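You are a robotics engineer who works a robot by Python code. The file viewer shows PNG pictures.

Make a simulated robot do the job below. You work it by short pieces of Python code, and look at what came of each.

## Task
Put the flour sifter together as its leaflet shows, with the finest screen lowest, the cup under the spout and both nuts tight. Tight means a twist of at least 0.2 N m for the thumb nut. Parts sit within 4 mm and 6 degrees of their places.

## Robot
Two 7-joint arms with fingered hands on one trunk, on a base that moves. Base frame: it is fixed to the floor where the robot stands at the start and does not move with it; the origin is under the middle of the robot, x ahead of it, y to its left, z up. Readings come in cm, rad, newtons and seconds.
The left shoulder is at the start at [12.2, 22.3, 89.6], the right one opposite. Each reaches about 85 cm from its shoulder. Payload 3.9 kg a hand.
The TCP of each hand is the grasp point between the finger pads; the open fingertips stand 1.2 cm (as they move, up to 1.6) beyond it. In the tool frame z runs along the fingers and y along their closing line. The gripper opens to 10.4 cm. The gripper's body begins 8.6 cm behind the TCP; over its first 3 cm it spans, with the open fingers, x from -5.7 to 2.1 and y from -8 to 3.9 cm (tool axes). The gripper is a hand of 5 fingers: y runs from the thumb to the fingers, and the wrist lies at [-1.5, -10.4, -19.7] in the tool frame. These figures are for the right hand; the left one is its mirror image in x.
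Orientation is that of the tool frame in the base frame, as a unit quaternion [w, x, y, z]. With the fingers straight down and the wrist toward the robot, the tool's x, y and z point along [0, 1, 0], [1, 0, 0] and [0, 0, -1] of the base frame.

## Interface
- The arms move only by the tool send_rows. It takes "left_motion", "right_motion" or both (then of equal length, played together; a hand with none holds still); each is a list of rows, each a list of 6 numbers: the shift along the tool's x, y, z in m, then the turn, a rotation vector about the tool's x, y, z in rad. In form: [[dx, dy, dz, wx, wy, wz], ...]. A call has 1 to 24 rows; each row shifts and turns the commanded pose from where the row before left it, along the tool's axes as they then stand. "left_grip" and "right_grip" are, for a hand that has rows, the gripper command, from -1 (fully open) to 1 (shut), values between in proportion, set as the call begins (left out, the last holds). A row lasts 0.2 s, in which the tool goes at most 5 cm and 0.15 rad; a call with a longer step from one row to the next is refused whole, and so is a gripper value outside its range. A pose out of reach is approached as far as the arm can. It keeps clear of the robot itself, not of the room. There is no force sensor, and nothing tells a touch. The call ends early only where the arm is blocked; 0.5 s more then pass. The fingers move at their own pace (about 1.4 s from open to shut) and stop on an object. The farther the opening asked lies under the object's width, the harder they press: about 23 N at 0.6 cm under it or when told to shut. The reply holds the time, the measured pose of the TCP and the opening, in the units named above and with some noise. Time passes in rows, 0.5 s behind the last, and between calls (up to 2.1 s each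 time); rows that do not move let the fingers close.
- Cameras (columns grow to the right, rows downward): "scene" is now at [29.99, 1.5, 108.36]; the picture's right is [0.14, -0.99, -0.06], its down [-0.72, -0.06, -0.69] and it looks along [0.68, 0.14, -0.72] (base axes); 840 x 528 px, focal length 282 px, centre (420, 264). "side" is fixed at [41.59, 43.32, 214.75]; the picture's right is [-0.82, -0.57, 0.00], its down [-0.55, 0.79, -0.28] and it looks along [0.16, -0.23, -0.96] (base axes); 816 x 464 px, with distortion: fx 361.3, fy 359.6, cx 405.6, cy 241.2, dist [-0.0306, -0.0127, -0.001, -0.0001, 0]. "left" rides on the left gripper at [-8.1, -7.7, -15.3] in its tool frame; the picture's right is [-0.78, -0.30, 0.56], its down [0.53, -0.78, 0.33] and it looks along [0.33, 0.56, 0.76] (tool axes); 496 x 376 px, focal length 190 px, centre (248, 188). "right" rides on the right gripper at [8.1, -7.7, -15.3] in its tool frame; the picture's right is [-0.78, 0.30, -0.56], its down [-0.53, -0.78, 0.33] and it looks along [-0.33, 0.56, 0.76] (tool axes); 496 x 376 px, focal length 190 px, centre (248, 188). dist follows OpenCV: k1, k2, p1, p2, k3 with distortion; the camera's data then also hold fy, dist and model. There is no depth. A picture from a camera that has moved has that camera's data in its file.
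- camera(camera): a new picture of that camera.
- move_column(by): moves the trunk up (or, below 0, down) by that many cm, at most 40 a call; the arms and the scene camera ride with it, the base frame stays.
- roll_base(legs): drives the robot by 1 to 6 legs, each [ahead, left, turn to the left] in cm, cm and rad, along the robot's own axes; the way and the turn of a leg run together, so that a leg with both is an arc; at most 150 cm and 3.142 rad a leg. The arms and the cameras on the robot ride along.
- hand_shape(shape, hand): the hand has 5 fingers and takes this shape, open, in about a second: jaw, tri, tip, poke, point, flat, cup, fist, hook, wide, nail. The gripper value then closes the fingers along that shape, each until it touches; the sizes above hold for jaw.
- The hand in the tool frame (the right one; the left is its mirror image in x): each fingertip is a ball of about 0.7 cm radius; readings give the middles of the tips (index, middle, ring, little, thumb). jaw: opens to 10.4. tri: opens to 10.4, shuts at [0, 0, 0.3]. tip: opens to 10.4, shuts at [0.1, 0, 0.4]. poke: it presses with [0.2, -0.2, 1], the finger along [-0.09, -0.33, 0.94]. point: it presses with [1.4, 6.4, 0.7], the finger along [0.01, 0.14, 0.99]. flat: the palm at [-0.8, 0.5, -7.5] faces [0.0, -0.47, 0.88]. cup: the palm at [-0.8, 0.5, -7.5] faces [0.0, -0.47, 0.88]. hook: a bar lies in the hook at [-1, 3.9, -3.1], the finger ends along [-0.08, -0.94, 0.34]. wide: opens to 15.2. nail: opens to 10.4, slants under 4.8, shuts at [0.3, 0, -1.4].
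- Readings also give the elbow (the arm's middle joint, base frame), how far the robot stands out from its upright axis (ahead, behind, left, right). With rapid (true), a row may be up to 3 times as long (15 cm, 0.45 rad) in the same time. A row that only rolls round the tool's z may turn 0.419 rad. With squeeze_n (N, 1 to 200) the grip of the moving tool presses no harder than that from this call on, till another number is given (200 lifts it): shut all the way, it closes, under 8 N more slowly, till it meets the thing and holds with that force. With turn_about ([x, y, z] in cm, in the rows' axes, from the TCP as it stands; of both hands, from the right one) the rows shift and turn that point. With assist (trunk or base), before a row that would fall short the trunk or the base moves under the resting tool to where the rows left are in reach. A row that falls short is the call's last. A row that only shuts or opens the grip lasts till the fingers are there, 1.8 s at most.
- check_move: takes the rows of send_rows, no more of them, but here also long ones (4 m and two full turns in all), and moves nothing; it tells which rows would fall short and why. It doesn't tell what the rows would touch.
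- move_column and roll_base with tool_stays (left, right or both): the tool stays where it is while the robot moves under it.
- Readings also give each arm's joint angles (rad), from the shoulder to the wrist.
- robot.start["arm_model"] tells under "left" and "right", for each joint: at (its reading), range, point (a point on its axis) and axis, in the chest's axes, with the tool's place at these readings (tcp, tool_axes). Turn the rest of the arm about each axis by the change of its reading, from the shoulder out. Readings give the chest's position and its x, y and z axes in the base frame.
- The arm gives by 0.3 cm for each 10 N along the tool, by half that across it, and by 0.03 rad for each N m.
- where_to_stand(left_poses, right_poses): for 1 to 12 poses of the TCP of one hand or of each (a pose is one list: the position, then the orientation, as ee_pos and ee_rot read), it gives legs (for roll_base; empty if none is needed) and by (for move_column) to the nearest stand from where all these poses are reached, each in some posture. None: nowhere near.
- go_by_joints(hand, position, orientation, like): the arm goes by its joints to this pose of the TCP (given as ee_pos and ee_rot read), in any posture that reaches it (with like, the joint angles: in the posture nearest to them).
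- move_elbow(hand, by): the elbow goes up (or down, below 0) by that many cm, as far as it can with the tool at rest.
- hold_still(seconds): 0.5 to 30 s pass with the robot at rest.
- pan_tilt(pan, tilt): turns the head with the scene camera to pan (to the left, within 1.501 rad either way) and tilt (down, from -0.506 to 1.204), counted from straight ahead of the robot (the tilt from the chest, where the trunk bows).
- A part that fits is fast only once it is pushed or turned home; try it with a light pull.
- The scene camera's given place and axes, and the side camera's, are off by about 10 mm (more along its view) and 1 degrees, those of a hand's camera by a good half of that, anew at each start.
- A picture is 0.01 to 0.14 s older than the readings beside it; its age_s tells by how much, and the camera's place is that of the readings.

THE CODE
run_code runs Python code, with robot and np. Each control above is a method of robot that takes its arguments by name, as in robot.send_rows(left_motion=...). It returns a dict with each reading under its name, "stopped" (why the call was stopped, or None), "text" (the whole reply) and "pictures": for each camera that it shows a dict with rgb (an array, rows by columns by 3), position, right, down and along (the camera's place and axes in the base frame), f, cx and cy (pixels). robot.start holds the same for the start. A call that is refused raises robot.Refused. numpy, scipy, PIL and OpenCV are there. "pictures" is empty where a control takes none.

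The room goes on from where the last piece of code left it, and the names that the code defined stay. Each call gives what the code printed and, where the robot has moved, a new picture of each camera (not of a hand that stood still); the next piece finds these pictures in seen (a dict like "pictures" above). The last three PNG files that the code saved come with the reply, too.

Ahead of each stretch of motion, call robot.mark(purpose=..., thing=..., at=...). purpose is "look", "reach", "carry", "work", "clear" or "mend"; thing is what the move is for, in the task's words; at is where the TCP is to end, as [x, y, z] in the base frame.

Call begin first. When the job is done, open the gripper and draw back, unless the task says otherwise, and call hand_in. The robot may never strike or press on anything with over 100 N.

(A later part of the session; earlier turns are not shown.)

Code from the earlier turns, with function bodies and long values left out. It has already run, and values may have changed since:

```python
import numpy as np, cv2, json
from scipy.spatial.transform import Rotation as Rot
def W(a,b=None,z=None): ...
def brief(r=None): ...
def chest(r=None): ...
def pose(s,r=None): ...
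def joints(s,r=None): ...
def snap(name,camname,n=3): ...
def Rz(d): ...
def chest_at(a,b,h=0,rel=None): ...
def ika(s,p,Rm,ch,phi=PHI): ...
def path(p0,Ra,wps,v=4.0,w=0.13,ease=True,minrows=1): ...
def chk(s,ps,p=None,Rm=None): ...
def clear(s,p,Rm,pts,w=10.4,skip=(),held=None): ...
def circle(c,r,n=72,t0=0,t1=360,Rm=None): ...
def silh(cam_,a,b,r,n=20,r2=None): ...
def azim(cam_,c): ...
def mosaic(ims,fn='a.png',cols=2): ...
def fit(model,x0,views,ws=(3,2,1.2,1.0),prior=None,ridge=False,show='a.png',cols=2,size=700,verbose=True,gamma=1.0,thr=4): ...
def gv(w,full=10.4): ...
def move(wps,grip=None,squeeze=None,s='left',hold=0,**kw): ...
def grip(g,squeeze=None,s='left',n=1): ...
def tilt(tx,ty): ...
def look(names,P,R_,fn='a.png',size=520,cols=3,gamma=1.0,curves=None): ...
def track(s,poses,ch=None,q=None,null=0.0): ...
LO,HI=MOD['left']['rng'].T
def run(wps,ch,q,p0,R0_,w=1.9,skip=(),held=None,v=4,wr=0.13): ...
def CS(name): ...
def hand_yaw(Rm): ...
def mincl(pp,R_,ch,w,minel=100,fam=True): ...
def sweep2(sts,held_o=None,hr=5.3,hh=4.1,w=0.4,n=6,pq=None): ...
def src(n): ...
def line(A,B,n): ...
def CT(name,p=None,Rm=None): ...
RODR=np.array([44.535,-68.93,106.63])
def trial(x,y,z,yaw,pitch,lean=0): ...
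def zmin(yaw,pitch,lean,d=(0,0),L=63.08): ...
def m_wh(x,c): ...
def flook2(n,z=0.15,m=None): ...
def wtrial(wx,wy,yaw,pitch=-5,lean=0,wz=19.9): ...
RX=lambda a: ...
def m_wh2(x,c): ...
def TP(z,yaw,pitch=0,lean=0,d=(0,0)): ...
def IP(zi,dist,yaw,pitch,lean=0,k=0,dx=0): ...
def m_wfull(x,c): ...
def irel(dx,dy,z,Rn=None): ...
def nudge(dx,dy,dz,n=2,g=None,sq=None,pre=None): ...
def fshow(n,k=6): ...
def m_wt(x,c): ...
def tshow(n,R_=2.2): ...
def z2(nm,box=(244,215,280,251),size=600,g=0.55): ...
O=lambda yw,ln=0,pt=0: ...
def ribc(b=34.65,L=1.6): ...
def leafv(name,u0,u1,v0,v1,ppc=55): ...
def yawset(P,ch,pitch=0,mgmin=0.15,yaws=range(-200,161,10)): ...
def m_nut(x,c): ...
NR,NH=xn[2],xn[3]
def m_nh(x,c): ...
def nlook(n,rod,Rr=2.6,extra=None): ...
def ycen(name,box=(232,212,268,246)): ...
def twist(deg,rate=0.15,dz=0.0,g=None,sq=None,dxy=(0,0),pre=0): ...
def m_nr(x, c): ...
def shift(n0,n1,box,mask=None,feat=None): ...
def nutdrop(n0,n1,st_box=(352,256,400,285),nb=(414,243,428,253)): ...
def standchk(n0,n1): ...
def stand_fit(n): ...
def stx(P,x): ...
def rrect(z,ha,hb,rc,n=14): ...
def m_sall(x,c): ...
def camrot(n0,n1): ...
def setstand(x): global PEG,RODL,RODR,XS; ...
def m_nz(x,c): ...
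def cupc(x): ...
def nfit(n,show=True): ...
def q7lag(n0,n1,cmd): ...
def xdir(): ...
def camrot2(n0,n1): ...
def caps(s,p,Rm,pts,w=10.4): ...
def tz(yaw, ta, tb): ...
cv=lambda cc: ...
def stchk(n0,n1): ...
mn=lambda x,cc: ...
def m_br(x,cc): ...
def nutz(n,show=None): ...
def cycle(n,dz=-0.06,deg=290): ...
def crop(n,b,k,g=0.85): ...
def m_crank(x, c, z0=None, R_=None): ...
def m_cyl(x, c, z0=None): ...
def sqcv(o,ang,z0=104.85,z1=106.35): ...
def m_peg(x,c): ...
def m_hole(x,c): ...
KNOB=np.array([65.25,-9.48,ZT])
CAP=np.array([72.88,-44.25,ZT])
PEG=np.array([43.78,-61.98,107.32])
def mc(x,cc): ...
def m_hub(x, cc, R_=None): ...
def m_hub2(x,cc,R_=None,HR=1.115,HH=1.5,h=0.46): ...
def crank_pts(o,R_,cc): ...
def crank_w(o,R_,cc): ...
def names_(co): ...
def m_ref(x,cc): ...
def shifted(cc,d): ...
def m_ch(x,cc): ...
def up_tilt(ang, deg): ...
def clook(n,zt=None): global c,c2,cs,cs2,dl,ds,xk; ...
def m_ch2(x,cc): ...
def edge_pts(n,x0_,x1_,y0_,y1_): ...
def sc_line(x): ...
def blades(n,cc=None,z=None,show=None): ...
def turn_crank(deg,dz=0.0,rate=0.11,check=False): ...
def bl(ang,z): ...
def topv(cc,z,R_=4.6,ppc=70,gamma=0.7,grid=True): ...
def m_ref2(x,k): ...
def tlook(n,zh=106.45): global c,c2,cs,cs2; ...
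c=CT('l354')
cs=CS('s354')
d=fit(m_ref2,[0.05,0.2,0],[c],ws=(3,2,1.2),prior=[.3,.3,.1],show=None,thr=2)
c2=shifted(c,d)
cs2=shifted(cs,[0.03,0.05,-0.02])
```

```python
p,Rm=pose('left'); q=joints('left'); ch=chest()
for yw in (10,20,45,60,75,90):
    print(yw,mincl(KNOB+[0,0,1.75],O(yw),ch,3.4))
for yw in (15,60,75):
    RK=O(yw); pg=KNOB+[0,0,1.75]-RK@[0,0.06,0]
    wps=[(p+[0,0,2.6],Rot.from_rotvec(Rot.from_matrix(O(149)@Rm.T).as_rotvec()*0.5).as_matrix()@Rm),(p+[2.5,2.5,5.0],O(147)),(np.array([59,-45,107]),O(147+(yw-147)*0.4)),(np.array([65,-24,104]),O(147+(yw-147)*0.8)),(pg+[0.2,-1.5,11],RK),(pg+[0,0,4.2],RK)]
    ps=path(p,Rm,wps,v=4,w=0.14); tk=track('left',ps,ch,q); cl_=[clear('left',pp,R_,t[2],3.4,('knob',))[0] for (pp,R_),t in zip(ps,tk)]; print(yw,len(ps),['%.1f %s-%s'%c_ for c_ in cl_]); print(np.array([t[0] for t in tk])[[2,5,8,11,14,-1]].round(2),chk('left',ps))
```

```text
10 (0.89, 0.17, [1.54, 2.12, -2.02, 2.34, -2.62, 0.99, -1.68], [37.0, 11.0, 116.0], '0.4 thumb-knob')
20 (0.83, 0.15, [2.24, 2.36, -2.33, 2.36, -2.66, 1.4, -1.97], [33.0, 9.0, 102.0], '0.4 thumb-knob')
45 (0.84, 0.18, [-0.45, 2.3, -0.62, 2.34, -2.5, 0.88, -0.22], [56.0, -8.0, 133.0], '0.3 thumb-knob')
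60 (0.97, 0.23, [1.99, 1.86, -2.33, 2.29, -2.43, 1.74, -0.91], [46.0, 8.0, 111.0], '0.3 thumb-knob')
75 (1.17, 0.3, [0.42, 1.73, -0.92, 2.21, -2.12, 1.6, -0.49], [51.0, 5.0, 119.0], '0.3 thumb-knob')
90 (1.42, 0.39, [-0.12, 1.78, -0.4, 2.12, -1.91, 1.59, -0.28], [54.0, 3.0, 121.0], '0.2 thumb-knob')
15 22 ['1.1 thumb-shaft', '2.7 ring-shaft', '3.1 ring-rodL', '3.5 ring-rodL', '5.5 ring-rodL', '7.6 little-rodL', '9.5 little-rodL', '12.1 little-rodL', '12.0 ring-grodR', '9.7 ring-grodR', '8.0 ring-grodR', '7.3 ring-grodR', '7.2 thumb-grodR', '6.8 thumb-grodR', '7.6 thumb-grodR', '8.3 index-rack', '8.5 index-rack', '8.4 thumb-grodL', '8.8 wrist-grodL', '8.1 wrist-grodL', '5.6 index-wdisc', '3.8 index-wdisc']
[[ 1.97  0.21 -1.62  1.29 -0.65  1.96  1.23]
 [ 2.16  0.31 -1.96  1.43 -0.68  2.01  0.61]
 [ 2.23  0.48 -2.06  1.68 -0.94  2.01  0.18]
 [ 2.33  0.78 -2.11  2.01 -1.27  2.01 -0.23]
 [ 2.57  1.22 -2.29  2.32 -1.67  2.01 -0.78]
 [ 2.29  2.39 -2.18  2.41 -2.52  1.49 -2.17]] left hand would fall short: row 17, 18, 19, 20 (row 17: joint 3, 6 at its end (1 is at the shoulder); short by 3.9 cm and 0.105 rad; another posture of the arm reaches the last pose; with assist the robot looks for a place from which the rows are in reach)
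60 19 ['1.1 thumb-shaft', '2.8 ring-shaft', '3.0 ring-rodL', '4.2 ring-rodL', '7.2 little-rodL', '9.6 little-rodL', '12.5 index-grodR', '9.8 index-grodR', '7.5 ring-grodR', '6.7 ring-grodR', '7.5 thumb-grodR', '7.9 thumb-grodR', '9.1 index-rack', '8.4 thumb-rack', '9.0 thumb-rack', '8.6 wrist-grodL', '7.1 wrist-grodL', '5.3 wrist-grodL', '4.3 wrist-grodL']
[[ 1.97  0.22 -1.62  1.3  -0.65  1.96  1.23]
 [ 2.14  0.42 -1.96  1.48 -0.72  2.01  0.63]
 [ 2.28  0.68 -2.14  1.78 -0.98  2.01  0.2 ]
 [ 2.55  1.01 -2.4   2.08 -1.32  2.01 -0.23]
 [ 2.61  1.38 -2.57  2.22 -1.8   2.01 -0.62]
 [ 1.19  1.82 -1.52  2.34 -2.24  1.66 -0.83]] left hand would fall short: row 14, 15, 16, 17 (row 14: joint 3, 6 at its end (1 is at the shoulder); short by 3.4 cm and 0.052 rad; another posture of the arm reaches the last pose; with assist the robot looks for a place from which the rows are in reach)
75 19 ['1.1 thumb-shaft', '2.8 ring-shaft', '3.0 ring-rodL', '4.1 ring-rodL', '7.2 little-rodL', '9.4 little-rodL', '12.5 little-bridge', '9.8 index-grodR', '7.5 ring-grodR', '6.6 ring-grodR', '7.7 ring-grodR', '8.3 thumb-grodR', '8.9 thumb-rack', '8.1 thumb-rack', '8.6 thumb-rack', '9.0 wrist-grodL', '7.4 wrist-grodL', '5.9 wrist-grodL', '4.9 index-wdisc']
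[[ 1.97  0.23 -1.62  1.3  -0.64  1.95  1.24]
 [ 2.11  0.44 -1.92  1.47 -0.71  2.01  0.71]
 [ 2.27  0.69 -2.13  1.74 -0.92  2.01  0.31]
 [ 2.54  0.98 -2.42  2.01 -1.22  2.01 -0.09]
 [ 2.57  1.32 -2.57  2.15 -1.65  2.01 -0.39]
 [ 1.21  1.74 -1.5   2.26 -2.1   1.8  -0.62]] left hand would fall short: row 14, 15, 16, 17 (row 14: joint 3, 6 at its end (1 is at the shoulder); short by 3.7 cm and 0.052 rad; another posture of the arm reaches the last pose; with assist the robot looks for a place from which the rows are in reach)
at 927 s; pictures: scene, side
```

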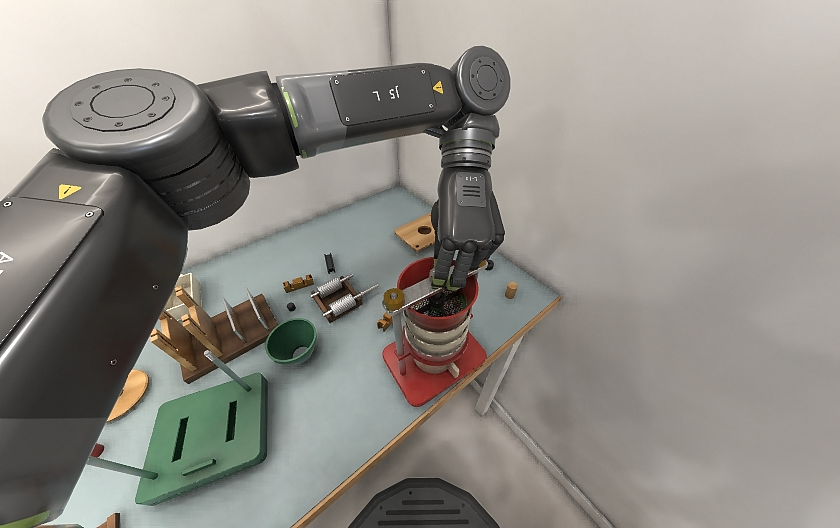

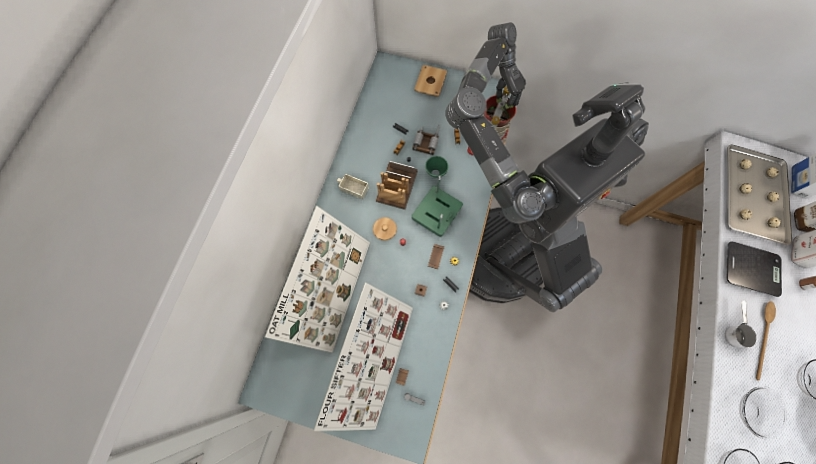

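```python
for yw in (130,150,170,190):
    print(yw,mincl(KNOB+[0,0,2.2],O(yw),ch,3.4))
PIN=np.r_[43.78,-62.03,0]+Rz(-96)@[4.08,0,0]+[0,0,106.8]
for yw in (0,20,175,190,200): print('pin',yw,mincl(PIN+[0,0,0.7],O(yw),ch,1.5),mincl(PIN+[0,0,3.5],O(yw),ch,1.5))
for yw in (150,170,185):
    RK=O(yw); pg=KNOB+[0,0,2.2]-RK@[0,0.06,0]
    wps=[(p+[0,0,2.6],Rot.from_rotvec(Rot.from_matrix(O(149)@Rm.T).as_rotvec()*0.5).as_matrix()@Rm),(p+[2.5,2.5,5.0],O(152)),(np.array([59,-45,106]),O(152+(yw-152)*0.4)),(np.array([65,-24,102.5]),O(152+(yw-152)*0.8)),(pg+[0.2,-1.5,11],RK),(pg+[0,0,4.0],RK)]
    ps=path(p,Rm,wps,v=4,w=0.14); tk=track('left',ps,ch,q); cl_=[clear('left',pp,R_,t[2],3.4,('knob',))[0] for (pp,R_),t in zip(ps,tk)]; print(yw,len(ps),['%.1f %s-%s'%c_ for c_ in cl_]); print(np.array([t[0] for t in tk])[[2,5,8,11,14,-1]].round(2),chk('left',ps))
```

```text
130 (1.73, 0.56, [-0.5, 2.01, -0.18, 1.86, -1.29, 1.39, 0.04], [57.0, -3.0, 126.0], '0.2 thumb-knob')
150 (1.73, 0.57, [-0.49, 1.95, -0.17, 1.73, -1.12, 1.44, 0.19], [56.0, -2.0, 125.0], '0.2 thumb-knob')
170 (1.74, 0.61, [-0.47, 1.96, -0.25, 1.64, -0.9, 1.39, 0.31], [56.0, -1.0, 125.0], '0.2 thumb-knob')
190 (1.76, 0.55, [-0.45, 2.01, -0.4, 1.58, -0.62, 1.29, 0.39], [56.0, -2.0, 126.0], '0.3 thumb-knob')
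pin 0 (2.31, 0.32, [2.34, -0.09, -1.86, 1.67, -1.37, 1.63, -0.89], [48.0, -40.0, 136.0], '1.4 index-rodR') (3.96, 0.33, [2.38, -0.08, -1.84, 1.63, -1.33, 1.66, -0.94], [48.0, -39.0, 137.0], '3.0 index-rodR')
pin 20 (2.0, 0.22, [2.32, -0.18, -1.9, 1.5, -1.22, 1.76, -0.67], [46.0, -42.0, 135.0], '1.3 thumb-rodR') (3.24, 0.21, [2.41, -0.19, -1.93, 1.46, -1.14, 1.75, -0.74], [45.0, -41.0, 137.0], '2.6 ring-shaft')
pin 175 (2.59, 0.46, [2.16, 0.06, -2.04, 1.23, -0.27, 1.44, 1.46], [54.0, -38.0, 131.0], '1.2 ring-rodR') (4.25, 0.46, [2.19, 0.05, -2.02, 1.19, -0.25, 1.5, 1.47], [54.0, -38.0, 132.0], '2.9 ring-rodR')
pin 190 (1.58, 0.26, [2.34, 0.04, -2.3, 1.36, 0.03, 1.22, 1.46], [52.0, -37.0, 136.0], '0.8 ring-rodR') (3.48, 0.28, [2.38, 0.04, -2.29, 1.32, 0.04, 1.28, 1.49], [51.0, -36.0, 137.0], '2.6 ring-rodR')
pin 200 (0.83, 0.1, [2.46, -0.01, -2.46, 1.45, 0.24, 1.1, 1.44], [49.0, -36.0, 139.0], '0.5 ring-rodR') (2.85, 0.11, [2.5, -0.01, -2.45, 1.41, 0.25, 1.16, 1.48], [48.0, -36.0, 140.0], '2.5 ring-rodR')
150 19 ['1.1 thumb-shaft', '2.7 ring-shaft', '3.0 index-rodL', '3.6 ring-rodL', '6.3 ring-bridge', '8.5 little-rodL', '10.9 little-bridge', '9.6 index-grodR', '6.9 index-grodR', '5.4 index-grodR', '5.1 ring-grodR', '6.8 ring-grodR', '6.8 thumb-rack', '6.6 thumb-rack', '7.9 little-grodL', '7.4 little-grodL', '7.7 little-grodL', '5.9 thumb-wdisc', '4.0 thumb-wdisc']
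[[ 1.97  0.27 -1.63  1.33 -0.61  1.86  1.37]
 [ 1.93  0.56 -1.68  1.47 -0.72  1.94  1.21]
 [ 1.94  0.86 -1.74  1.62 -0.81  2.01  1.04]
 [ 2.29  1.11 -2.21  1.72 -0.88  2.    0.74]
 [ 2.56  1.33 -2.57  1.81 -1.09  2.01  0.57]
 [ 2.42  1.63 -2.57  1.77 -1.45  2.    0.33]] left hand would fall short: row 14, 15, 16 (row 14: joint 3, 6 at its end (1 is at the shoulder); short by 0.6 cm and 0.0 rad; another posture of the arm reaches the last pose; with assist the robot looks for a place from which the rows are in reach)
170 19 ['1.1 thumb-shaft', '2.7 ring-shaft', '3.0 index-rodL', '3.6 ring-rodL', '6.2 ring-bridge', '8.7 little-rodL', '11.0 little-bridge', '9.9 index-grodR', '7.0 index-grodR', '5.3 index-grodR', '5.0 ring-grodR', '6.4 ring-grodR', '6.7 thumb-rack', '6.9 thumb-rack', '8.2 ring-grodL', '8.2 little-grodL', '8.2 palmL-grodL', '5.9 thumb-wdisc', '4.0 thumb-wdisc']
[[ 1.98  0.28 -1.64  1.34 -0.61  1.85  1.38]
 [ 1.94  0.59 -1.68  1.48 -0.7   1.89  1.28]
 [ 1.93  0.9  -1.72  1.61 -0.78  1.95  1.19]
 [ 2.13  1.2  -1.98  1.69 -0.86  2.01  1.  ]
 [ 2.61  1.41 -2.57  1.75 -1.01  2.01  0.82]
 [ 2.09  1.64 -2.23  1.67 -1.29  1.93  0.56]] left hand would fall short: row 15, 16 (row 15: joint 3, 6 at its end (1 is at the shoulder); short by 3.5 cm and 0.017 rad; another posture of the arm reaches the last pose; with assist the robot looks for a place from which the rows are in reach)
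185 19 ['1.1 thumb-shaft', '2.7 ring-shaft', '3.0 index-rodL', '3.6 ring-rodL', '6.2 ring-bridge', '8.8 little-rodL', '11.2 little-bridge', '10.0 index-grodR', '7.1 index-grodR', '5.3 index-grodR', '5.0 ring-grodR', '6.2 ring-grodR', '6.8 thumb-rack', '7.2 thumb-rack', '8.2 ring-grodL', '8.7 little-grodL', '8.9 palmL-grodL', '5.9 thumb-wdisc', '4.1 thumb-wdisc']
[[ 1.98  0.29 -1.64  1.34 -0.61  1.84  1.4 ]
 [ 1.94  0.61 -1.69  1.49 -0.69  1.85  1.34]
 [ 1.94  0.93 -1.73  1.62 -0.76  1.88  1.28]
 [ 1.96  1.26 -1.76  1.69 -0.85  1.99  1.19]
 [ 2.97  1.5  -2.57  1.7  -0.98  2.01  0.96]
 [ 1.72  1.66 -1.89  1.62 -1.17  1.84  0.73]] left hand would fall short: row 15, 16 (row 15: joint 3, 6 at its end (1 is at the shoulder); short by 2.1 cm and 0.017 rad; another posture of the arm reaches the last pose; with assist the robot looks for a place from which the rows are in reach)
at 927 s; pictures: scene, side
```

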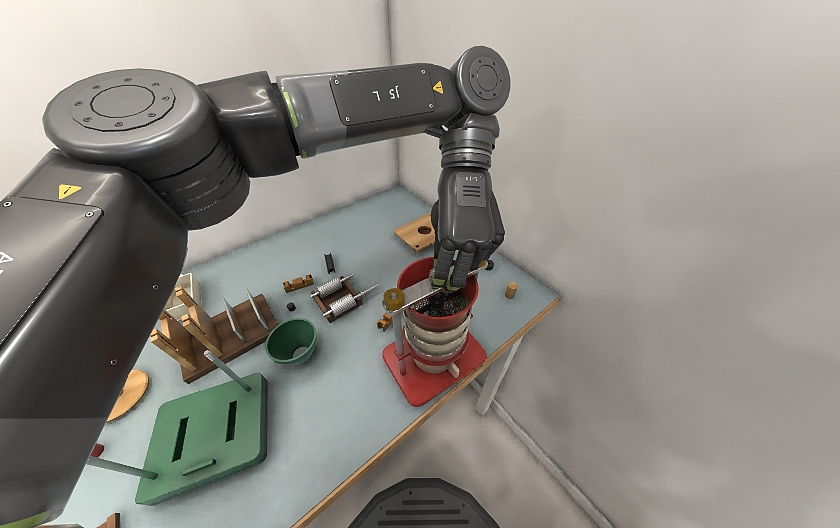

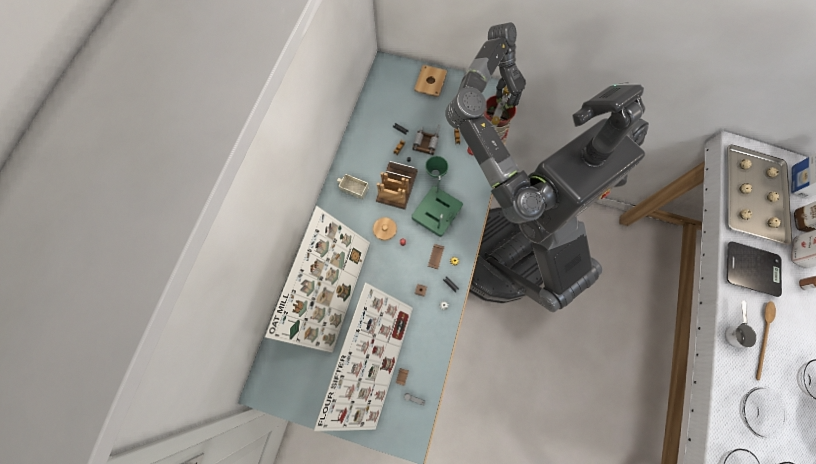

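```python
print(LO.round(2),HI.round(2))
def good(pp,R_,ch,q2max=1.25):
    Q,el,mg=ika('left',pp,R_,ch)
    if not len(Q): return -1
    ok=(Q[:,5]>0.4)&(Q[:,2]<-1.2)&(Q[:,0]>1.0)&(Q[:,1]<q2max)&(el[:,2]>108)&(Q[:,4]<0.4)
    return mg[ok].max() if ok.any() else -1
res=[]
for a_ in (6,10,14,17):
    for b_ in (-46,-42,-38,-34):
        for h_ in (-0.6,-0.45,-0.3,-0.15):
            ch_=chest_at(a_,b_,h_)
            m1=min(good(KNOB+[0,0,2],O(15),ch_),good(KNOB+[0,0,16],O(15),ch_)); m2=min(good(PIN+[0,0,0.5],O(10),ch_),good(PIN+[0,0,5],O(10),ch_))
            m3=good(CAP+[0,0,1.2],O(10),ch_); m4=good(PEG+[0,0,3],O(10),ch_)
            res.append((round(min(m1,m2,m3,m4),2),(a_,b_,h_),np.round([m1,m2,m3,m4],2)))
res.sort(key=lambda r:-r[0])
for r_ in res[:12]: print(r_)
```

```text
[-1.15 -0.4  -2.57  0.03 -2.86 -2.01 -3.  ] [2.97 2.57 2.57 2.51 2.86 2.01 3.  ]
(np.float64(0.21), (6, -46, -0.15), array([0.64, 0.21, 0.67, 0.33]))
(np.float64(0.09), (6, -42, -0.15), array([0.58, 0.09, 0.58, 0.22]))
(np.float64(0.08), (6, -38, -0.3), array([0.08, 0.11, 0.66, 0.24]))
(np.float64(0.06), (10, -42, -0.15), array([0.49, 0.06, 0.64, 0.19]))
(np.float64(0.05), (10, -46, -0.15), array([0.05, 0.18, 0.65, 0.31]))
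(-1, (6, -46, -0.6), array([-1.  ,  0.42,  0.57,  0.43]))
(-1, (6, -46, -0.45), array([-1.  ,  0.44,  0.61,  0.49]))
(-1, (6, -46, -0.3), array([-1.  ,  0.34,  0.63,  0.44]))
(-1, (6, -42, -0.6), array([-1.  ,  0.43,  0.59,  0.45]))
(-1, (6, -42, -0.45), array([-1.  ,  0.34,  0.63,  0.44]))
(-1, (6, -42, -0.3), array([-1.  ,  0.23,  0.67,  0.34]))
(-1, (6, -38, -0.6), array([-1.  ,  0.37,  0.6 ,  0.46]))
at 927 s; pictures: none, as the robot has not moved
```

```python
wl=[(p+[0,0,2.6],Rot.from_rotvec(Rot.from_matrix(O(149)@Rm.T).as_rotvec()*0.6).as_matrix()@Rm),(p+[1.0,0.5,5.3],O(149))]
q1,(p1,R1),s_=run(wl,ch,q,p,Rm,w=3.2,skip=('bridge',)); print(s_)
for STG in [(6,-46,-0.15),(6,-45,-0.22),(4,-44,-0.25)]:
    print('==',STG); ch2=chest_at(*STG); D_=ch2[1]@ch[1].T; p2=ch2[0]+D_@(p1-ch[0]); R2=D_@R1; y2=hand_yaw(R2)%360; print(p2.round(1),y2)
    RK=O(15); pg=KNOB+[0,0,1.9]-RK@[0,0.06,0]
    wps=[(np.array([54,-46,108]),O(y2-45)),(np.array([63,-32,104.5]),O(y2-95)),(np.array([65.5,-16,101]),O(35)),(pg+[0.2,-0.7,10],RK),(pg+[0,0,4.0],RK)]
    q2,(pe,Re),s_=run(wps,ch2,q1,p2,R2,w=3.4,skip=('knob',),wr=0.14); print(s_)
    q3,(pe,Re),s_=run([(pg,RK)],ch2,q2,pe,Re,w=3.4,skip=('knob',)); print(s_)
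    wps=[(pg+[0,-0.5,10],RK),(np.array([63,-20,102]),RK),(np.array([54,-45,108.5]),RK),(PIN+[2,3,5],RK),(PIN+[0,0,2.9],RK)]
    q4,(pe,Re),s_=run(wps,ch2,q3,pe,Re,w=1.5,skip=('knob',)); print(s_)
sweep2([(6,-45,-0.22)],w=3.2,n=5,pq=(p1,R1,q1))
```

```text
n2 err0.000 mg0.13(j6) q6 1.86..1.87 dq0.05 cl 1.2 thumb-shaft qend [ 1.98  0.11 -1.62  1.2  -0.6   1.87  1.36] el [ 57. -39. 127.]
== (6, -46, -0.15)
[ 43.1 -53.5 111.2] 178.4500306697243
n23 err0.000 mg0.00(j3) q6 0.70..2.01 dq0.34 cl 3.2 ring-rodL qend [ 2.15  1.06 -2.57  1.64 -2.05  0.7  -1.86] el [ 31.   1. 123.]
n1 err0.000 mg0.01(j3) q6 0.63..0.63 dq0.12 cl 0.8 index-wdisc qend [ 2.03  1.03 -2.56  1.6  -2.16  0.63 -1.74] el [ 32.   0. 121.]
n20 err0.000 mg0.00(j3) q6 0.67..1.46 dq0.11 cl 2.3 ring-shaft qend [ 2.44 -0.28 -1.91  1.45 -1.28  1.45 -1.18] el [ 31. -38. 138.]
== (6, -45, -0.22)
[ 42.5 -55.1 111.2] 174.43932610380855
n23 err0.000 mg0.00(j3) q6 0.78..2.01 dq0.33 cl 2.8 ring-rodL qend [ 2.2   1.19 -2.57  1.71 -2.12  0.78 -1.85] el [ 31.   3. 121.]
n1 err0.000 mg0.00(j3) q6 0.70..0.70 dq0.12 cl 0.8 index-wdisc qend [ 2.07  1.15 -2.56  1.67 -2.22  0.7  -1.73] el [ 33.   2. 120.]
n20 err0.000 mg0.00(j3) q6 0.75..1.51 dq0.12 cl 2.3 ring-shaft qend [ 2.41 -0.24 -1.9   1.45 -1.31  1.51 -1.14] el [ 33. -38. 137.]
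== (4, -44, -0.25)
[ 40.2 -55.1 111.2] 172.72045271841606
n23 err0.003 mg0.00(j3) q6 0.77..2.01 dq0.37 cl 2.6 thumb-rodL qend [ 2.18  1.17 -2.57  1.66 -2.09  0.77 -1.85] el [ 31.   3. 121.]
n1 err0.000 mg0.00(j3) q6 0.69..0.69 dq0.12 cl 0.8 index-wdisc qend [ 2.06  1.13 -2.56  1.62 -2.18  0.69 -1.73] el [ 33.   2. 120.]
n20 err0.000 mg0.00(j3) q6 0.73..1.51 dq0.12 cl 2.3 ring-shaft qend [ 2.38 -0.23 -1.94  1.39 -1.33  1.51 -1.18] el [ 32. -38. 136.]
(13,-38,-0.55) leg 58 tcp [ 44. -60. 111.] 3.3 ring-shaft
(11,-40,-0.44) leg 58 tcp [ 44. -58. 111.] 3.8 index-rodL
(8,-43,-0.33) leg 57 tcp [ 43. -57. 111.] 3.4 thumb-rodL
(6,-45,-0.22) leg 57 tcp [ 43. -55. 111.] 2.9 thumb-rodL
at 927 s; pictures: none, as the robot has not moved
```

```python
for STG in [(6,-46,-0.15),(6,-45,-0.2)]:
  ch2=chest_at(*STG); D_=ch2[1]@ch[1].T; p2=ch2[0]+D_@(p1-ch[0]); R2=D_@R1; y2=hand_yaw(R2)%360
  for tt in (14,22):
    print('==',STG,tt)
    RK=O(15); pg=KNOB+[0,0,1.9]-RK@[0,0.06,0]
    wps=[(np.array([56,-47,109]),tz(y2-42,tt*0.6,-tt*0.4)),(np.array([66,-33,105]),tz(y2-92,tt*0.9,-tt*0.3)),(np.array([67,-17,101]),tz(38,tt*0.4,0)),(pg+[0.4,-0.7,10],RK),(pg+[0,0,4.0],RK)]
    q2,(pe,Re),s_=run(wps,ch2,q1,p2,R2,w=3.4,skip=('knob',),wr=0.14); print(s_)
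    ps=path(p2,R2,wps,v=4,w=0.14); tk=track('left',ps,ch2,q1); print(np.array([t[0][[0,1,2,5]] for t in tk])[::2].round(2).T)
    q3,(pe,Re),s_=run([(pg,RK)],ch2,q2,pe,Re,w=3.4,skip=('knob',)); print(s_)
    wps=[(pg+[0,-0.5,10],RK),(np.array([63,-20,102]),RK),(np.array([54,-45,108.5]),RK),(PIN+[2,3,5],RK),(PIN+[0,0,2.9],RK)]
    q4,(pe,Re),s_=run(wps,ch2,q3,pe,Re,w=1.5,skip=('knob',)); print(s_)
```

```text
== (6, -46, -0.15) 14
n24 err0.000 mg0.00(j3) q6 0.70..2.01 dq0.29 cl 3.2 ring-rodL qend [ 2.15  1.06 -2.57  1.64 -2.05  0.7  -1.86] el [ 31.   1. 123.]
[[ 1.97  2.09  2.14  2.14  2.14  2.16  2.21  2.26  2.3   2.34  2.33  2.2 ]
 [ 0.09  0.01 -0.01  0.02  0.08  0.2   0.34  0.5   0.66  0.83  1.01  1.07]
 [-1.62 -1.92 -2.09 -2.12 -2.17 -2.22 -2.28 -2.34 -2.41 -2.47 -2.54 -2.57]
 [ 1.94  2.    2.    1.97  1.89  1.74  1.58  1.45  1.3   1.13  0.9   0.73]]
n1 err0.000 mg0.01(j3) q6 0.63..0.63 dq0.12 cl 0.8 index-wdisc qend [ 2.03  1.03 -2.56  1.6  -2.16  0.63 -1.74] el [ 32.   0. 121.]
n20 err0.000 mg0.00(j3) q6 0.67..1.46 dq0.11 cl 2.3 ring-shaft qend [ 2.44 -0.28 -1.91  1.45 -1.28  1.45 -1.18] el [ 31. -38. 138.]
== (6, -46, -0.15) 22
n24 err0.000 mg0.00(j6) q6 0.77..2.01 dq0.23 cl 3.1 ring-rodL qend [ 2.05  1.12 -2.4   1.64 -2.08  0.77 -1.91] el [ 30.   2. 120.]
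[[ 1.97  2.03  2.07  2.07  2.07  2.09  2.13  2.16  2.2   2.22  2.21  2.09]
 [ 0.09  0.06  0.08  0.14  0.2   0.32  0.47  0.62  0.77  0.93  1.09  1.13]
 [-1.62 -1.75 -1.84 -1.88 -1.94 -2.01 -2.08 -2.15 -2.22 -2.29 -2.35 -2.39]
 [ 1.93  2.01  1.99  1.96  1.9   1.78  1.65  1.53  1.39  1.22  0.99  0.81]]
n1 err0.000 mg0.16(j3) q6 0.70..0.70 dq0.10 cl 0.8 index-wdisc qend [ 1.94  1.09 -2.41  1.6  -2.17  0.7  -1.81] el [ 32.   1. 119.]
n20 err0.000 mg0.15(j2) q6 0.74..1.55 dq0.10 cl 2.3 ring-shaft qend [ 2.36 -0.25 -1.83  1.45 -1.38  1.54 -1.16] el [ 33. -38. 136.]
== (6, -45, -0.2) 14
n23 err0.000 mg0.00(j3) q6 0.76..2.01 dq0.30 cl 3.0 ring-rodL qend [ 2.18  1.15 -2.57  1.7  -2.11  0.76 -1.84] el [ 31.   3. 122.]
[[ 1.97  2.1   2.14  2.14  2.15  2.18  2.23  2.28  2.33  2.36  2.33  2.18]
 [ 0.09  0.03  0.03  0.08  0.16  0.28  0.44  0.61  0.8   1.    1.15  1.15]
 [-1.62 -1.93 -2.07 -2.1  -2.15 -2.21 -2.27 -2.34 -2.42 -2.49 -2.56 -2.57]
 [ 1.94  2.    2.    1.97  1.88  1.73  1.58  1.45  1.29  1.09  0.86  0.76]]
n1 err0.000 mg0.00(j3) q6 0.68..0.68 dq0.12 cl 0.8 index-wdisc qend [ 2.06  1.11 -2.56  1.66 -2.2   0.68 -1.72] el [ 33.   2. 120.]
n20 err0.000 mg0.00(j3) q6 0.73..1.50 dq0.12 cl 2.3 ring-shaft qend [ 2.42 -0.26 -1.91  1.44 -1.3   1.49 -1.15] el [ 33. -38. 137.]
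== (6, -45, -0.2) 22
n24 err0.000 mg0.00(j6) q6 0.81..2.01 dq0.23 cl 2.9 ring-rodL qend [ 2.09  1.19 -2.42  1.7  -2.12  0.81 -1.89] el [ 31.   3. 120.]
[[ 1.97  2.03  2.07  2.08  2.08  2.1   2.14  2.18  2.22  2.25  2.25  2.13]
 [ 0.1   0.08  0.12  0.18  0.25  0.36  0.51  0.67  0.83  1.    1.17  1.2 ]
 [-1.62 -1.75 -1.84 -1.88 -1.94 -2.01 -2.08 -2.15 -2.23 -2.3  -2.36 -2.41]
 [ 1.93  2.01  1.99  1.96  1.91  1.8   1.67  1.56  1.43  1.26  1.04  0.85]]
n1 err0.000 mg0.13(j3) q6 0.73..0.73 dq0.11 cl 0.8 index-wdisc qend [ 1.98  1.16 -2.43  1.66 -2.21  0.73 -1.78] el [ 32.   2. 119.]
n20 err0.000 mg0.13(j3) q6 0.78..1.57 dq0.11 cl 2.3 ring-shaft qend [ 2.35 -0.24 -1.84  1.44 -1.38  1.57 -1.14] el [ 34. -38. 136.]
at 927 s; pictures: none, as the robot has not moved
```

```python
STG=(6,-45.5,-0.18)
robot.mark(purpose='clear',thing='crank',at=W(*p1).tolist())
r=grip(gv(3.3),n=1)
p,Rm=pose('left'); wl=[(p+[0,0,2.6],Rot.from_rotvec(Rot.from_matrix(O(149)@Rm.T).as_rotvec()*0.5).as_matrix()@Rm),(p+[1.5,0.3,5.6],tz(147,4,-5))]
r=move(wl,v=1.6,w=0.06); print(r['stopped'],pose('left')[0].round(2),joints('left').round(2))
snap('s355','scene',12); snap('l355','left',12); c=CT('l355'); cs=CS('s355'); cs2=shifted(cs,[0.03,0.05,-0.02])
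Rk=Rz(-95.6); o=np.array([43.78,-62.03,106.32])
look([c,cs2],o+[0,-1.5,-0.5],5,size=850,cols=2,gamma=0.8,curves=lambda cc:[k[::2] for k in crank_w(o,Rk,cc)],fn='a.png')
```

```text
width 3.34 [[-0.91, 2.33, 0.41], [0.84, 2.27, 0.44], [2.53, -0.72, -5.64], [3.59, -0.8, -6.31], [-0.02, -2.4, 0.28]]
None [ 45.29 -61.88 111.45] [ 2.    0.14 -1.6   1.28 -0.67  1.82  1.33]
at 930 s; pictures: scene, left, side, a.png
```

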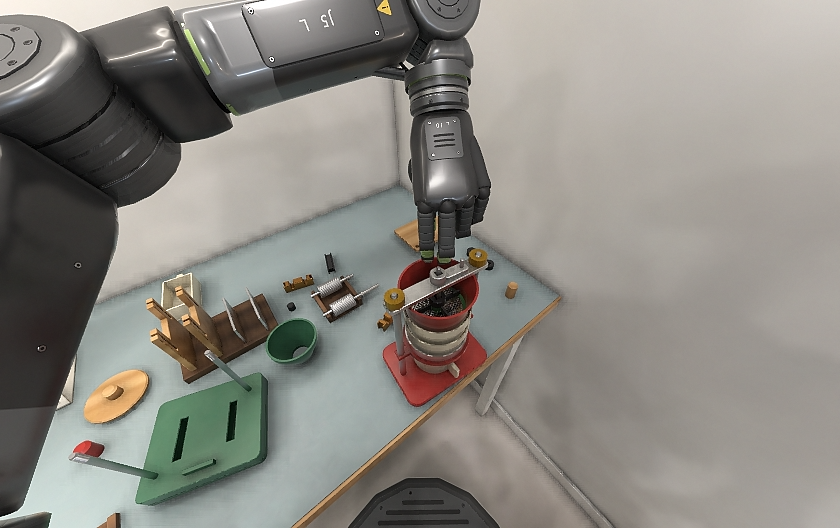

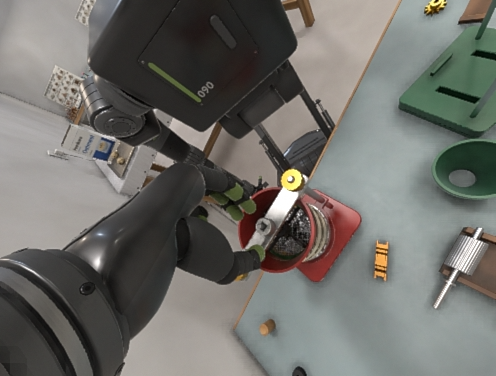

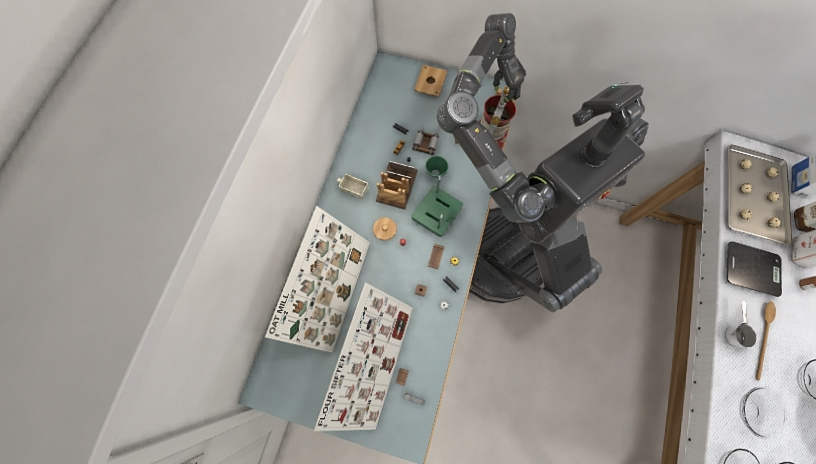

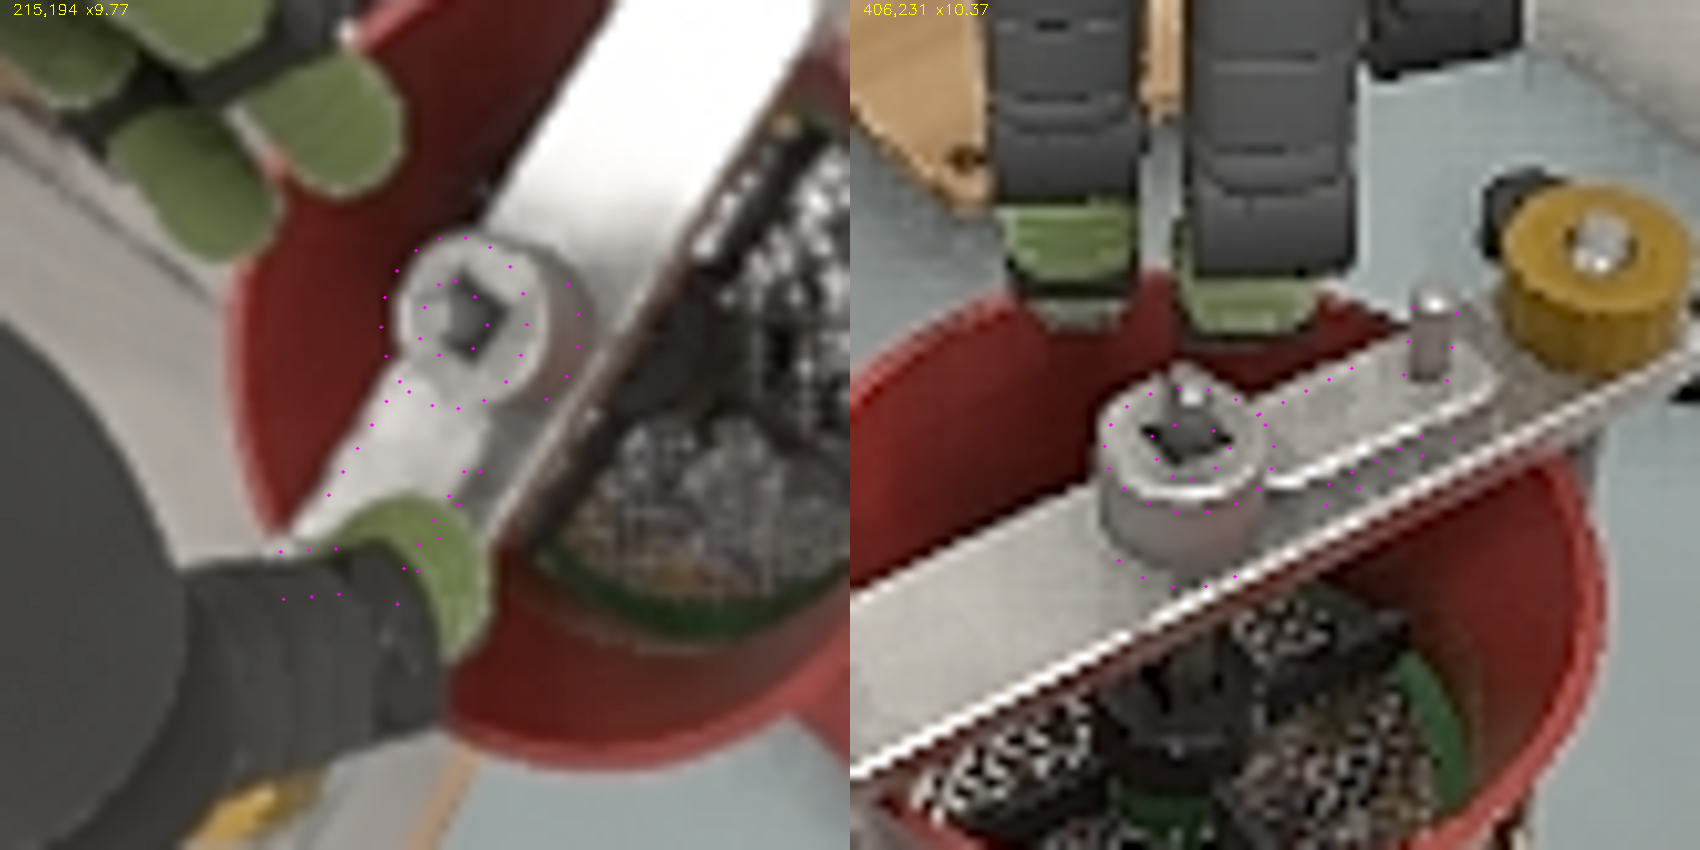

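```python
snap('s356','scene',24); cs=CS('s356')
def m_ref3(x,k):
    d=np.array(x[:3]); out=m_ref(x,k)[:2]; o_=np.r_[RODR[:2],106.30]+d; az=azim(k,o_); out+=[circle(o_,NR,24),circle(o_-[0,0,NH],NR,8,az-30,az+70)]
    return out+[line(np.r_[PEG[:2],104.81]+d+Rz(-5.6)@[1.245,1.5,0],np.r_[PEG[:2],104.81]+d+Rz(-5.6)@[1.245,4.8,0],10)]
ds=fit(m_ref3,[0,0,0],[cs],ws=(3,2,1.2),prior=[.3,.3,.05],show=None,thr=2); cs2=shifted(cs,ds)
def m_cs(x,cc):
    R_=tilt(x[4],x[5])@Rz(x[3]); o=np.array(x[:3]); F=lambda P:np.asarray(P,float)@R_.T+o; az=azim(cc,o)-x[3]; HR=1.115
    out=[F(circle([0,0,0],HR,26,60,300)),F(circle([0,0,-1.5],HR,12,az-70,az+50))]+silh(cc,F([0,0,-1.3]),F([0,0,-0.2]),HR,4)[:1]
    out+=[F(line([1.5,-0.78,-1.5],[4.3,-0.78,-1.5],12)),F(line([1.6,0.78,-1.07],[3.3,0.78,-1.07],8)),F(circle([x[6],0,-1.07],0.3,7,az-70,az+70))]+silh(cc,F([x[6],0,-0.9]),F([x[6],0,0.2]),0.3,5)
    return out
xs_=fit(m_cs,[43.78,-62.03,106.55,-95.6,0,0,4.08],[cs2],ws=(2,1.5,1.2,1),prior=[.08,.08,.3,4,2,2,.1],show='a.png',size=1100,cols=1,thr=2)
print('hole centre',fit(lambda x,k:[circle([x[0],x[1],104.81],0.62,14,azim(k,PEG)-90,azim(k,PEG)+90)],PEG[:2],[shifted(CS('s346'),[0.033,0.048,-0.037])],ws=(2,1.2),prior=[.3,.3],show=None))
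```

```text
fit [ 0.057  0.031 -0.036] +- [0.024 0.021 0.033] res ['0.14/82']
fit [ 43.833 -61.98  106.537 -96.727  -1.56    0.177   4.07 ] +- [0.056 0.049 0.084 0.688 0.772 0.71  0.047] res ['0.15/77']
fit [ 43.827 -62.136] +- [0.022 0.022] res ['0.07/14']
hole centre [ 43.827 -62.136]
at 930 s; pictures: a.png
```

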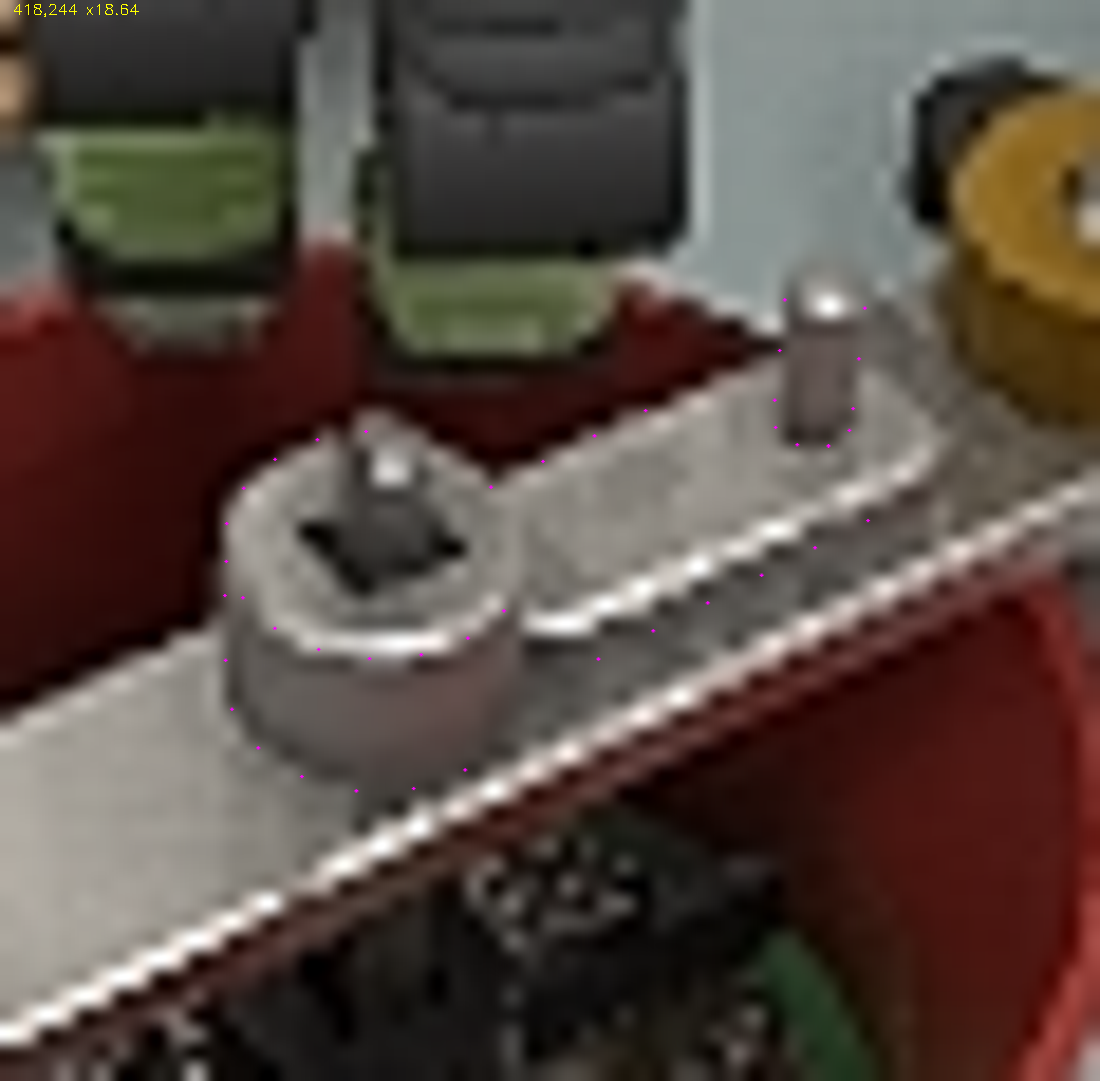

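```python
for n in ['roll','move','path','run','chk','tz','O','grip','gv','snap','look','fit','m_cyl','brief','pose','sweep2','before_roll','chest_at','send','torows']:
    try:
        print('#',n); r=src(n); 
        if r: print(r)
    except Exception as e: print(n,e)
print(brief() if 'brief' in globals() else '')
```

```text
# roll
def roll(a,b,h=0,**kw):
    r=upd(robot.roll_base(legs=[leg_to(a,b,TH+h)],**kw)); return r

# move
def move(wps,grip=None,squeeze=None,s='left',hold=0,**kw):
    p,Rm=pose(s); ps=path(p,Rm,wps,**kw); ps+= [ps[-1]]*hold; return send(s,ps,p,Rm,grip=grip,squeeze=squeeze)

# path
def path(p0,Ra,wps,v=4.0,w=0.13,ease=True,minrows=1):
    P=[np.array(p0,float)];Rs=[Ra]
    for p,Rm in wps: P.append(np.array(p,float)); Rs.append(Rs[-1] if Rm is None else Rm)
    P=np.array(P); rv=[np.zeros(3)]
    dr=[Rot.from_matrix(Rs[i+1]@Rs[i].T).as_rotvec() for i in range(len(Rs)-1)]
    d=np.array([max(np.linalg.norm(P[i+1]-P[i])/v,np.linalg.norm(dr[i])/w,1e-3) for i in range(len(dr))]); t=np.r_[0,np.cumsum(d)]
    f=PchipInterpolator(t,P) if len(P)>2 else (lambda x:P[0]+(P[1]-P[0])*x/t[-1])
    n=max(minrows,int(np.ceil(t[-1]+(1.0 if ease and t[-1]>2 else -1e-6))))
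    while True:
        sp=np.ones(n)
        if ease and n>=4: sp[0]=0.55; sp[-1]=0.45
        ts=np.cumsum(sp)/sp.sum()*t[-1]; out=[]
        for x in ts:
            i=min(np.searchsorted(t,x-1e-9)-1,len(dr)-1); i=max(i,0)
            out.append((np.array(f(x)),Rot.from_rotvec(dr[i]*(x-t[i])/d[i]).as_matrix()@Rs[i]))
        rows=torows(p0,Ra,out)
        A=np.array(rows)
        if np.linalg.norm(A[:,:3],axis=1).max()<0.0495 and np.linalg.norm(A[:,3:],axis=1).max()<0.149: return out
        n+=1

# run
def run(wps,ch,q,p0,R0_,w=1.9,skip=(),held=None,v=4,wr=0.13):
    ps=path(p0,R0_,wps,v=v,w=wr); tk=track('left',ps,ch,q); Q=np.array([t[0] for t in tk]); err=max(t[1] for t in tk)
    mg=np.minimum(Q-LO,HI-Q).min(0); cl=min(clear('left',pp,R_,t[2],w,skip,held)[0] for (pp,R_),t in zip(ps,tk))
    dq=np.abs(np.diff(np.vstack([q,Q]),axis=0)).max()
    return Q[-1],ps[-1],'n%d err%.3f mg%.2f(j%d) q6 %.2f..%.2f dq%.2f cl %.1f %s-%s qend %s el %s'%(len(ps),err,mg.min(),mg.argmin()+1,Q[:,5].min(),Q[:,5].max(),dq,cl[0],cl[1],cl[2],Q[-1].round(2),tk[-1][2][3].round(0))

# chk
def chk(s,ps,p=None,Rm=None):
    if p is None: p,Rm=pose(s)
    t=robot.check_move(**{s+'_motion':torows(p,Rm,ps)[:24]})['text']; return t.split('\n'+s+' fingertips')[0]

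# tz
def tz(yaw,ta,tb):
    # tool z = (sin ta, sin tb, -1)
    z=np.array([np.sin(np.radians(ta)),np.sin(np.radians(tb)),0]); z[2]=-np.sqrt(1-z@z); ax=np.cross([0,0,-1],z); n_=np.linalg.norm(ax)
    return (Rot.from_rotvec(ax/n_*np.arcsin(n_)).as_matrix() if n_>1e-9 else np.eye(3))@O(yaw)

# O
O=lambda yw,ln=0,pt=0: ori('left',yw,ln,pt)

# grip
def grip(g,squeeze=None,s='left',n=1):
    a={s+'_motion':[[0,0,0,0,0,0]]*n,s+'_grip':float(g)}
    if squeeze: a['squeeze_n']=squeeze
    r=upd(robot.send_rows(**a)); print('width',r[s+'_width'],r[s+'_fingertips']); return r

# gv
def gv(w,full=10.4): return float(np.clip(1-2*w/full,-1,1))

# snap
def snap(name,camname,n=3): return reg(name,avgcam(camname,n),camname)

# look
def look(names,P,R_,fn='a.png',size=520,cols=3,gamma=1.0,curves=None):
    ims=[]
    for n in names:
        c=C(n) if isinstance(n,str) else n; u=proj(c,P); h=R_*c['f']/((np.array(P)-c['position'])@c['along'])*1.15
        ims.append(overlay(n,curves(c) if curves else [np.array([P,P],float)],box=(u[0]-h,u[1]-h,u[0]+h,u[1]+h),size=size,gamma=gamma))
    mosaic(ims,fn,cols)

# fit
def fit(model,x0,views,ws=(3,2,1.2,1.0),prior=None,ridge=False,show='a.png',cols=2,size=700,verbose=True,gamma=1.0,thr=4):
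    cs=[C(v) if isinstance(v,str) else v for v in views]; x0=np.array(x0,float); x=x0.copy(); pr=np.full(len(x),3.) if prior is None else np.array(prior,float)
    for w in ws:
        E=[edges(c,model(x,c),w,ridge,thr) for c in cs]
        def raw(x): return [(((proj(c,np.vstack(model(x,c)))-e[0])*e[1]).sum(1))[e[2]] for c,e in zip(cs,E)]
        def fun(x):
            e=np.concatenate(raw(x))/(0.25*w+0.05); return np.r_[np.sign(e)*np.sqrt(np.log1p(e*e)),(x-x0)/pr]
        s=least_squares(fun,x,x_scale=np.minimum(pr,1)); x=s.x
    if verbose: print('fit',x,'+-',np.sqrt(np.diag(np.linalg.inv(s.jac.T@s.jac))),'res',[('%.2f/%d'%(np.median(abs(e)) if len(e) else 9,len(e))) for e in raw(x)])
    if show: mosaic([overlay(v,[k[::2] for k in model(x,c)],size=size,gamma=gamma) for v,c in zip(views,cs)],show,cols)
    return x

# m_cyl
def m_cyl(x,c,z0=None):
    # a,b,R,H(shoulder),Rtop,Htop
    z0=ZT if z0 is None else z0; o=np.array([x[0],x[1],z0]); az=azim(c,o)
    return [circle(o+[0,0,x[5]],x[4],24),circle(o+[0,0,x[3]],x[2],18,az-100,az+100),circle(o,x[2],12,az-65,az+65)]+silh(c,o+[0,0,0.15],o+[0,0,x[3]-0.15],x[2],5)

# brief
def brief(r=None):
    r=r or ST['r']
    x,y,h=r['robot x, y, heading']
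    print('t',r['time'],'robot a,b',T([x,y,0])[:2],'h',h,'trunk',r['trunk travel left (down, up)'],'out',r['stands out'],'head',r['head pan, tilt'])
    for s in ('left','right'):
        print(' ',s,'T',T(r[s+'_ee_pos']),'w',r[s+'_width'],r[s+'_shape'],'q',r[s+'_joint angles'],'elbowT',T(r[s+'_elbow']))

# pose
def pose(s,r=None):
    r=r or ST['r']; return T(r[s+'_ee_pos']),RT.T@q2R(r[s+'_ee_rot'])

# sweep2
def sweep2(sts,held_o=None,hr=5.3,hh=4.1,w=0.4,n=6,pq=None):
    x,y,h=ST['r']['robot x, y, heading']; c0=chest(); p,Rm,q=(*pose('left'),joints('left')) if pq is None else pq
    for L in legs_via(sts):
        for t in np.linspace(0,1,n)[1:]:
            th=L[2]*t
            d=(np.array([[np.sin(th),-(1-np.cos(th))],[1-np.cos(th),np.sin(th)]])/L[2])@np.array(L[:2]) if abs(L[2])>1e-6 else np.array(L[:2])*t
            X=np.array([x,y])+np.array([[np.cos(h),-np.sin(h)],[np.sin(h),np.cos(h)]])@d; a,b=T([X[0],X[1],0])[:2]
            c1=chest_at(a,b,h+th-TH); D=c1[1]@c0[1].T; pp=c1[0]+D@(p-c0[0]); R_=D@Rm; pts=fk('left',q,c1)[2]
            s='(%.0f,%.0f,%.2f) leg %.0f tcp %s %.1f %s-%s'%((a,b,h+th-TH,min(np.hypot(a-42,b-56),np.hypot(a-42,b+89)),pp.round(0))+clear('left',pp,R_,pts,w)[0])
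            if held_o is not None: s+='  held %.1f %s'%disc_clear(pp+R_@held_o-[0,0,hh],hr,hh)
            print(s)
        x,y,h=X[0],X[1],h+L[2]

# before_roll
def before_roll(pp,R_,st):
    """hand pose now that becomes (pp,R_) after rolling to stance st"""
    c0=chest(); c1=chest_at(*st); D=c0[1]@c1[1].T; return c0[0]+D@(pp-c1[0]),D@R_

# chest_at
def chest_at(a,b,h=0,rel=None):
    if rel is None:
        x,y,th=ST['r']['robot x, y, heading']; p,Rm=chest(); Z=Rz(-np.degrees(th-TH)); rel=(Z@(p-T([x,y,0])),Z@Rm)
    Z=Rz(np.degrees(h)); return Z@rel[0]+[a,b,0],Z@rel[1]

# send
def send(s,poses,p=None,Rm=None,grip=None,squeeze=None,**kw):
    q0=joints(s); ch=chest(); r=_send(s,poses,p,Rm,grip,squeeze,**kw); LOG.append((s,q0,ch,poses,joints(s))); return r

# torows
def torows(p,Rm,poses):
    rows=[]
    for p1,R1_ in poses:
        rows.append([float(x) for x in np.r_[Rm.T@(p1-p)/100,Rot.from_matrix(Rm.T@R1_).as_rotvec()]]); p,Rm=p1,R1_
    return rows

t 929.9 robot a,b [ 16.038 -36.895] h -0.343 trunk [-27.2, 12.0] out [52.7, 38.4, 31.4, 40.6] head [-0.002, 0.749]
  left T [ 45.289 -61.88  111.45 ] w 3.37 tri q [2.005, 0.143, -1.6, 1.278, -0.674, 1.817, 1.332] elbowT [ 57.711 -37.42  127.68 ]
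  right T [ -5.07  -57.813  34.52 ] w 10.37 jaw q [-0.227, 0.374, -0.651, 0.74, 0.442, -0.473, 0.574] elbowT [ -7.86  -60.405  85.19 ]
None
at 930 s; pictures: none, as the robot has not moved
```

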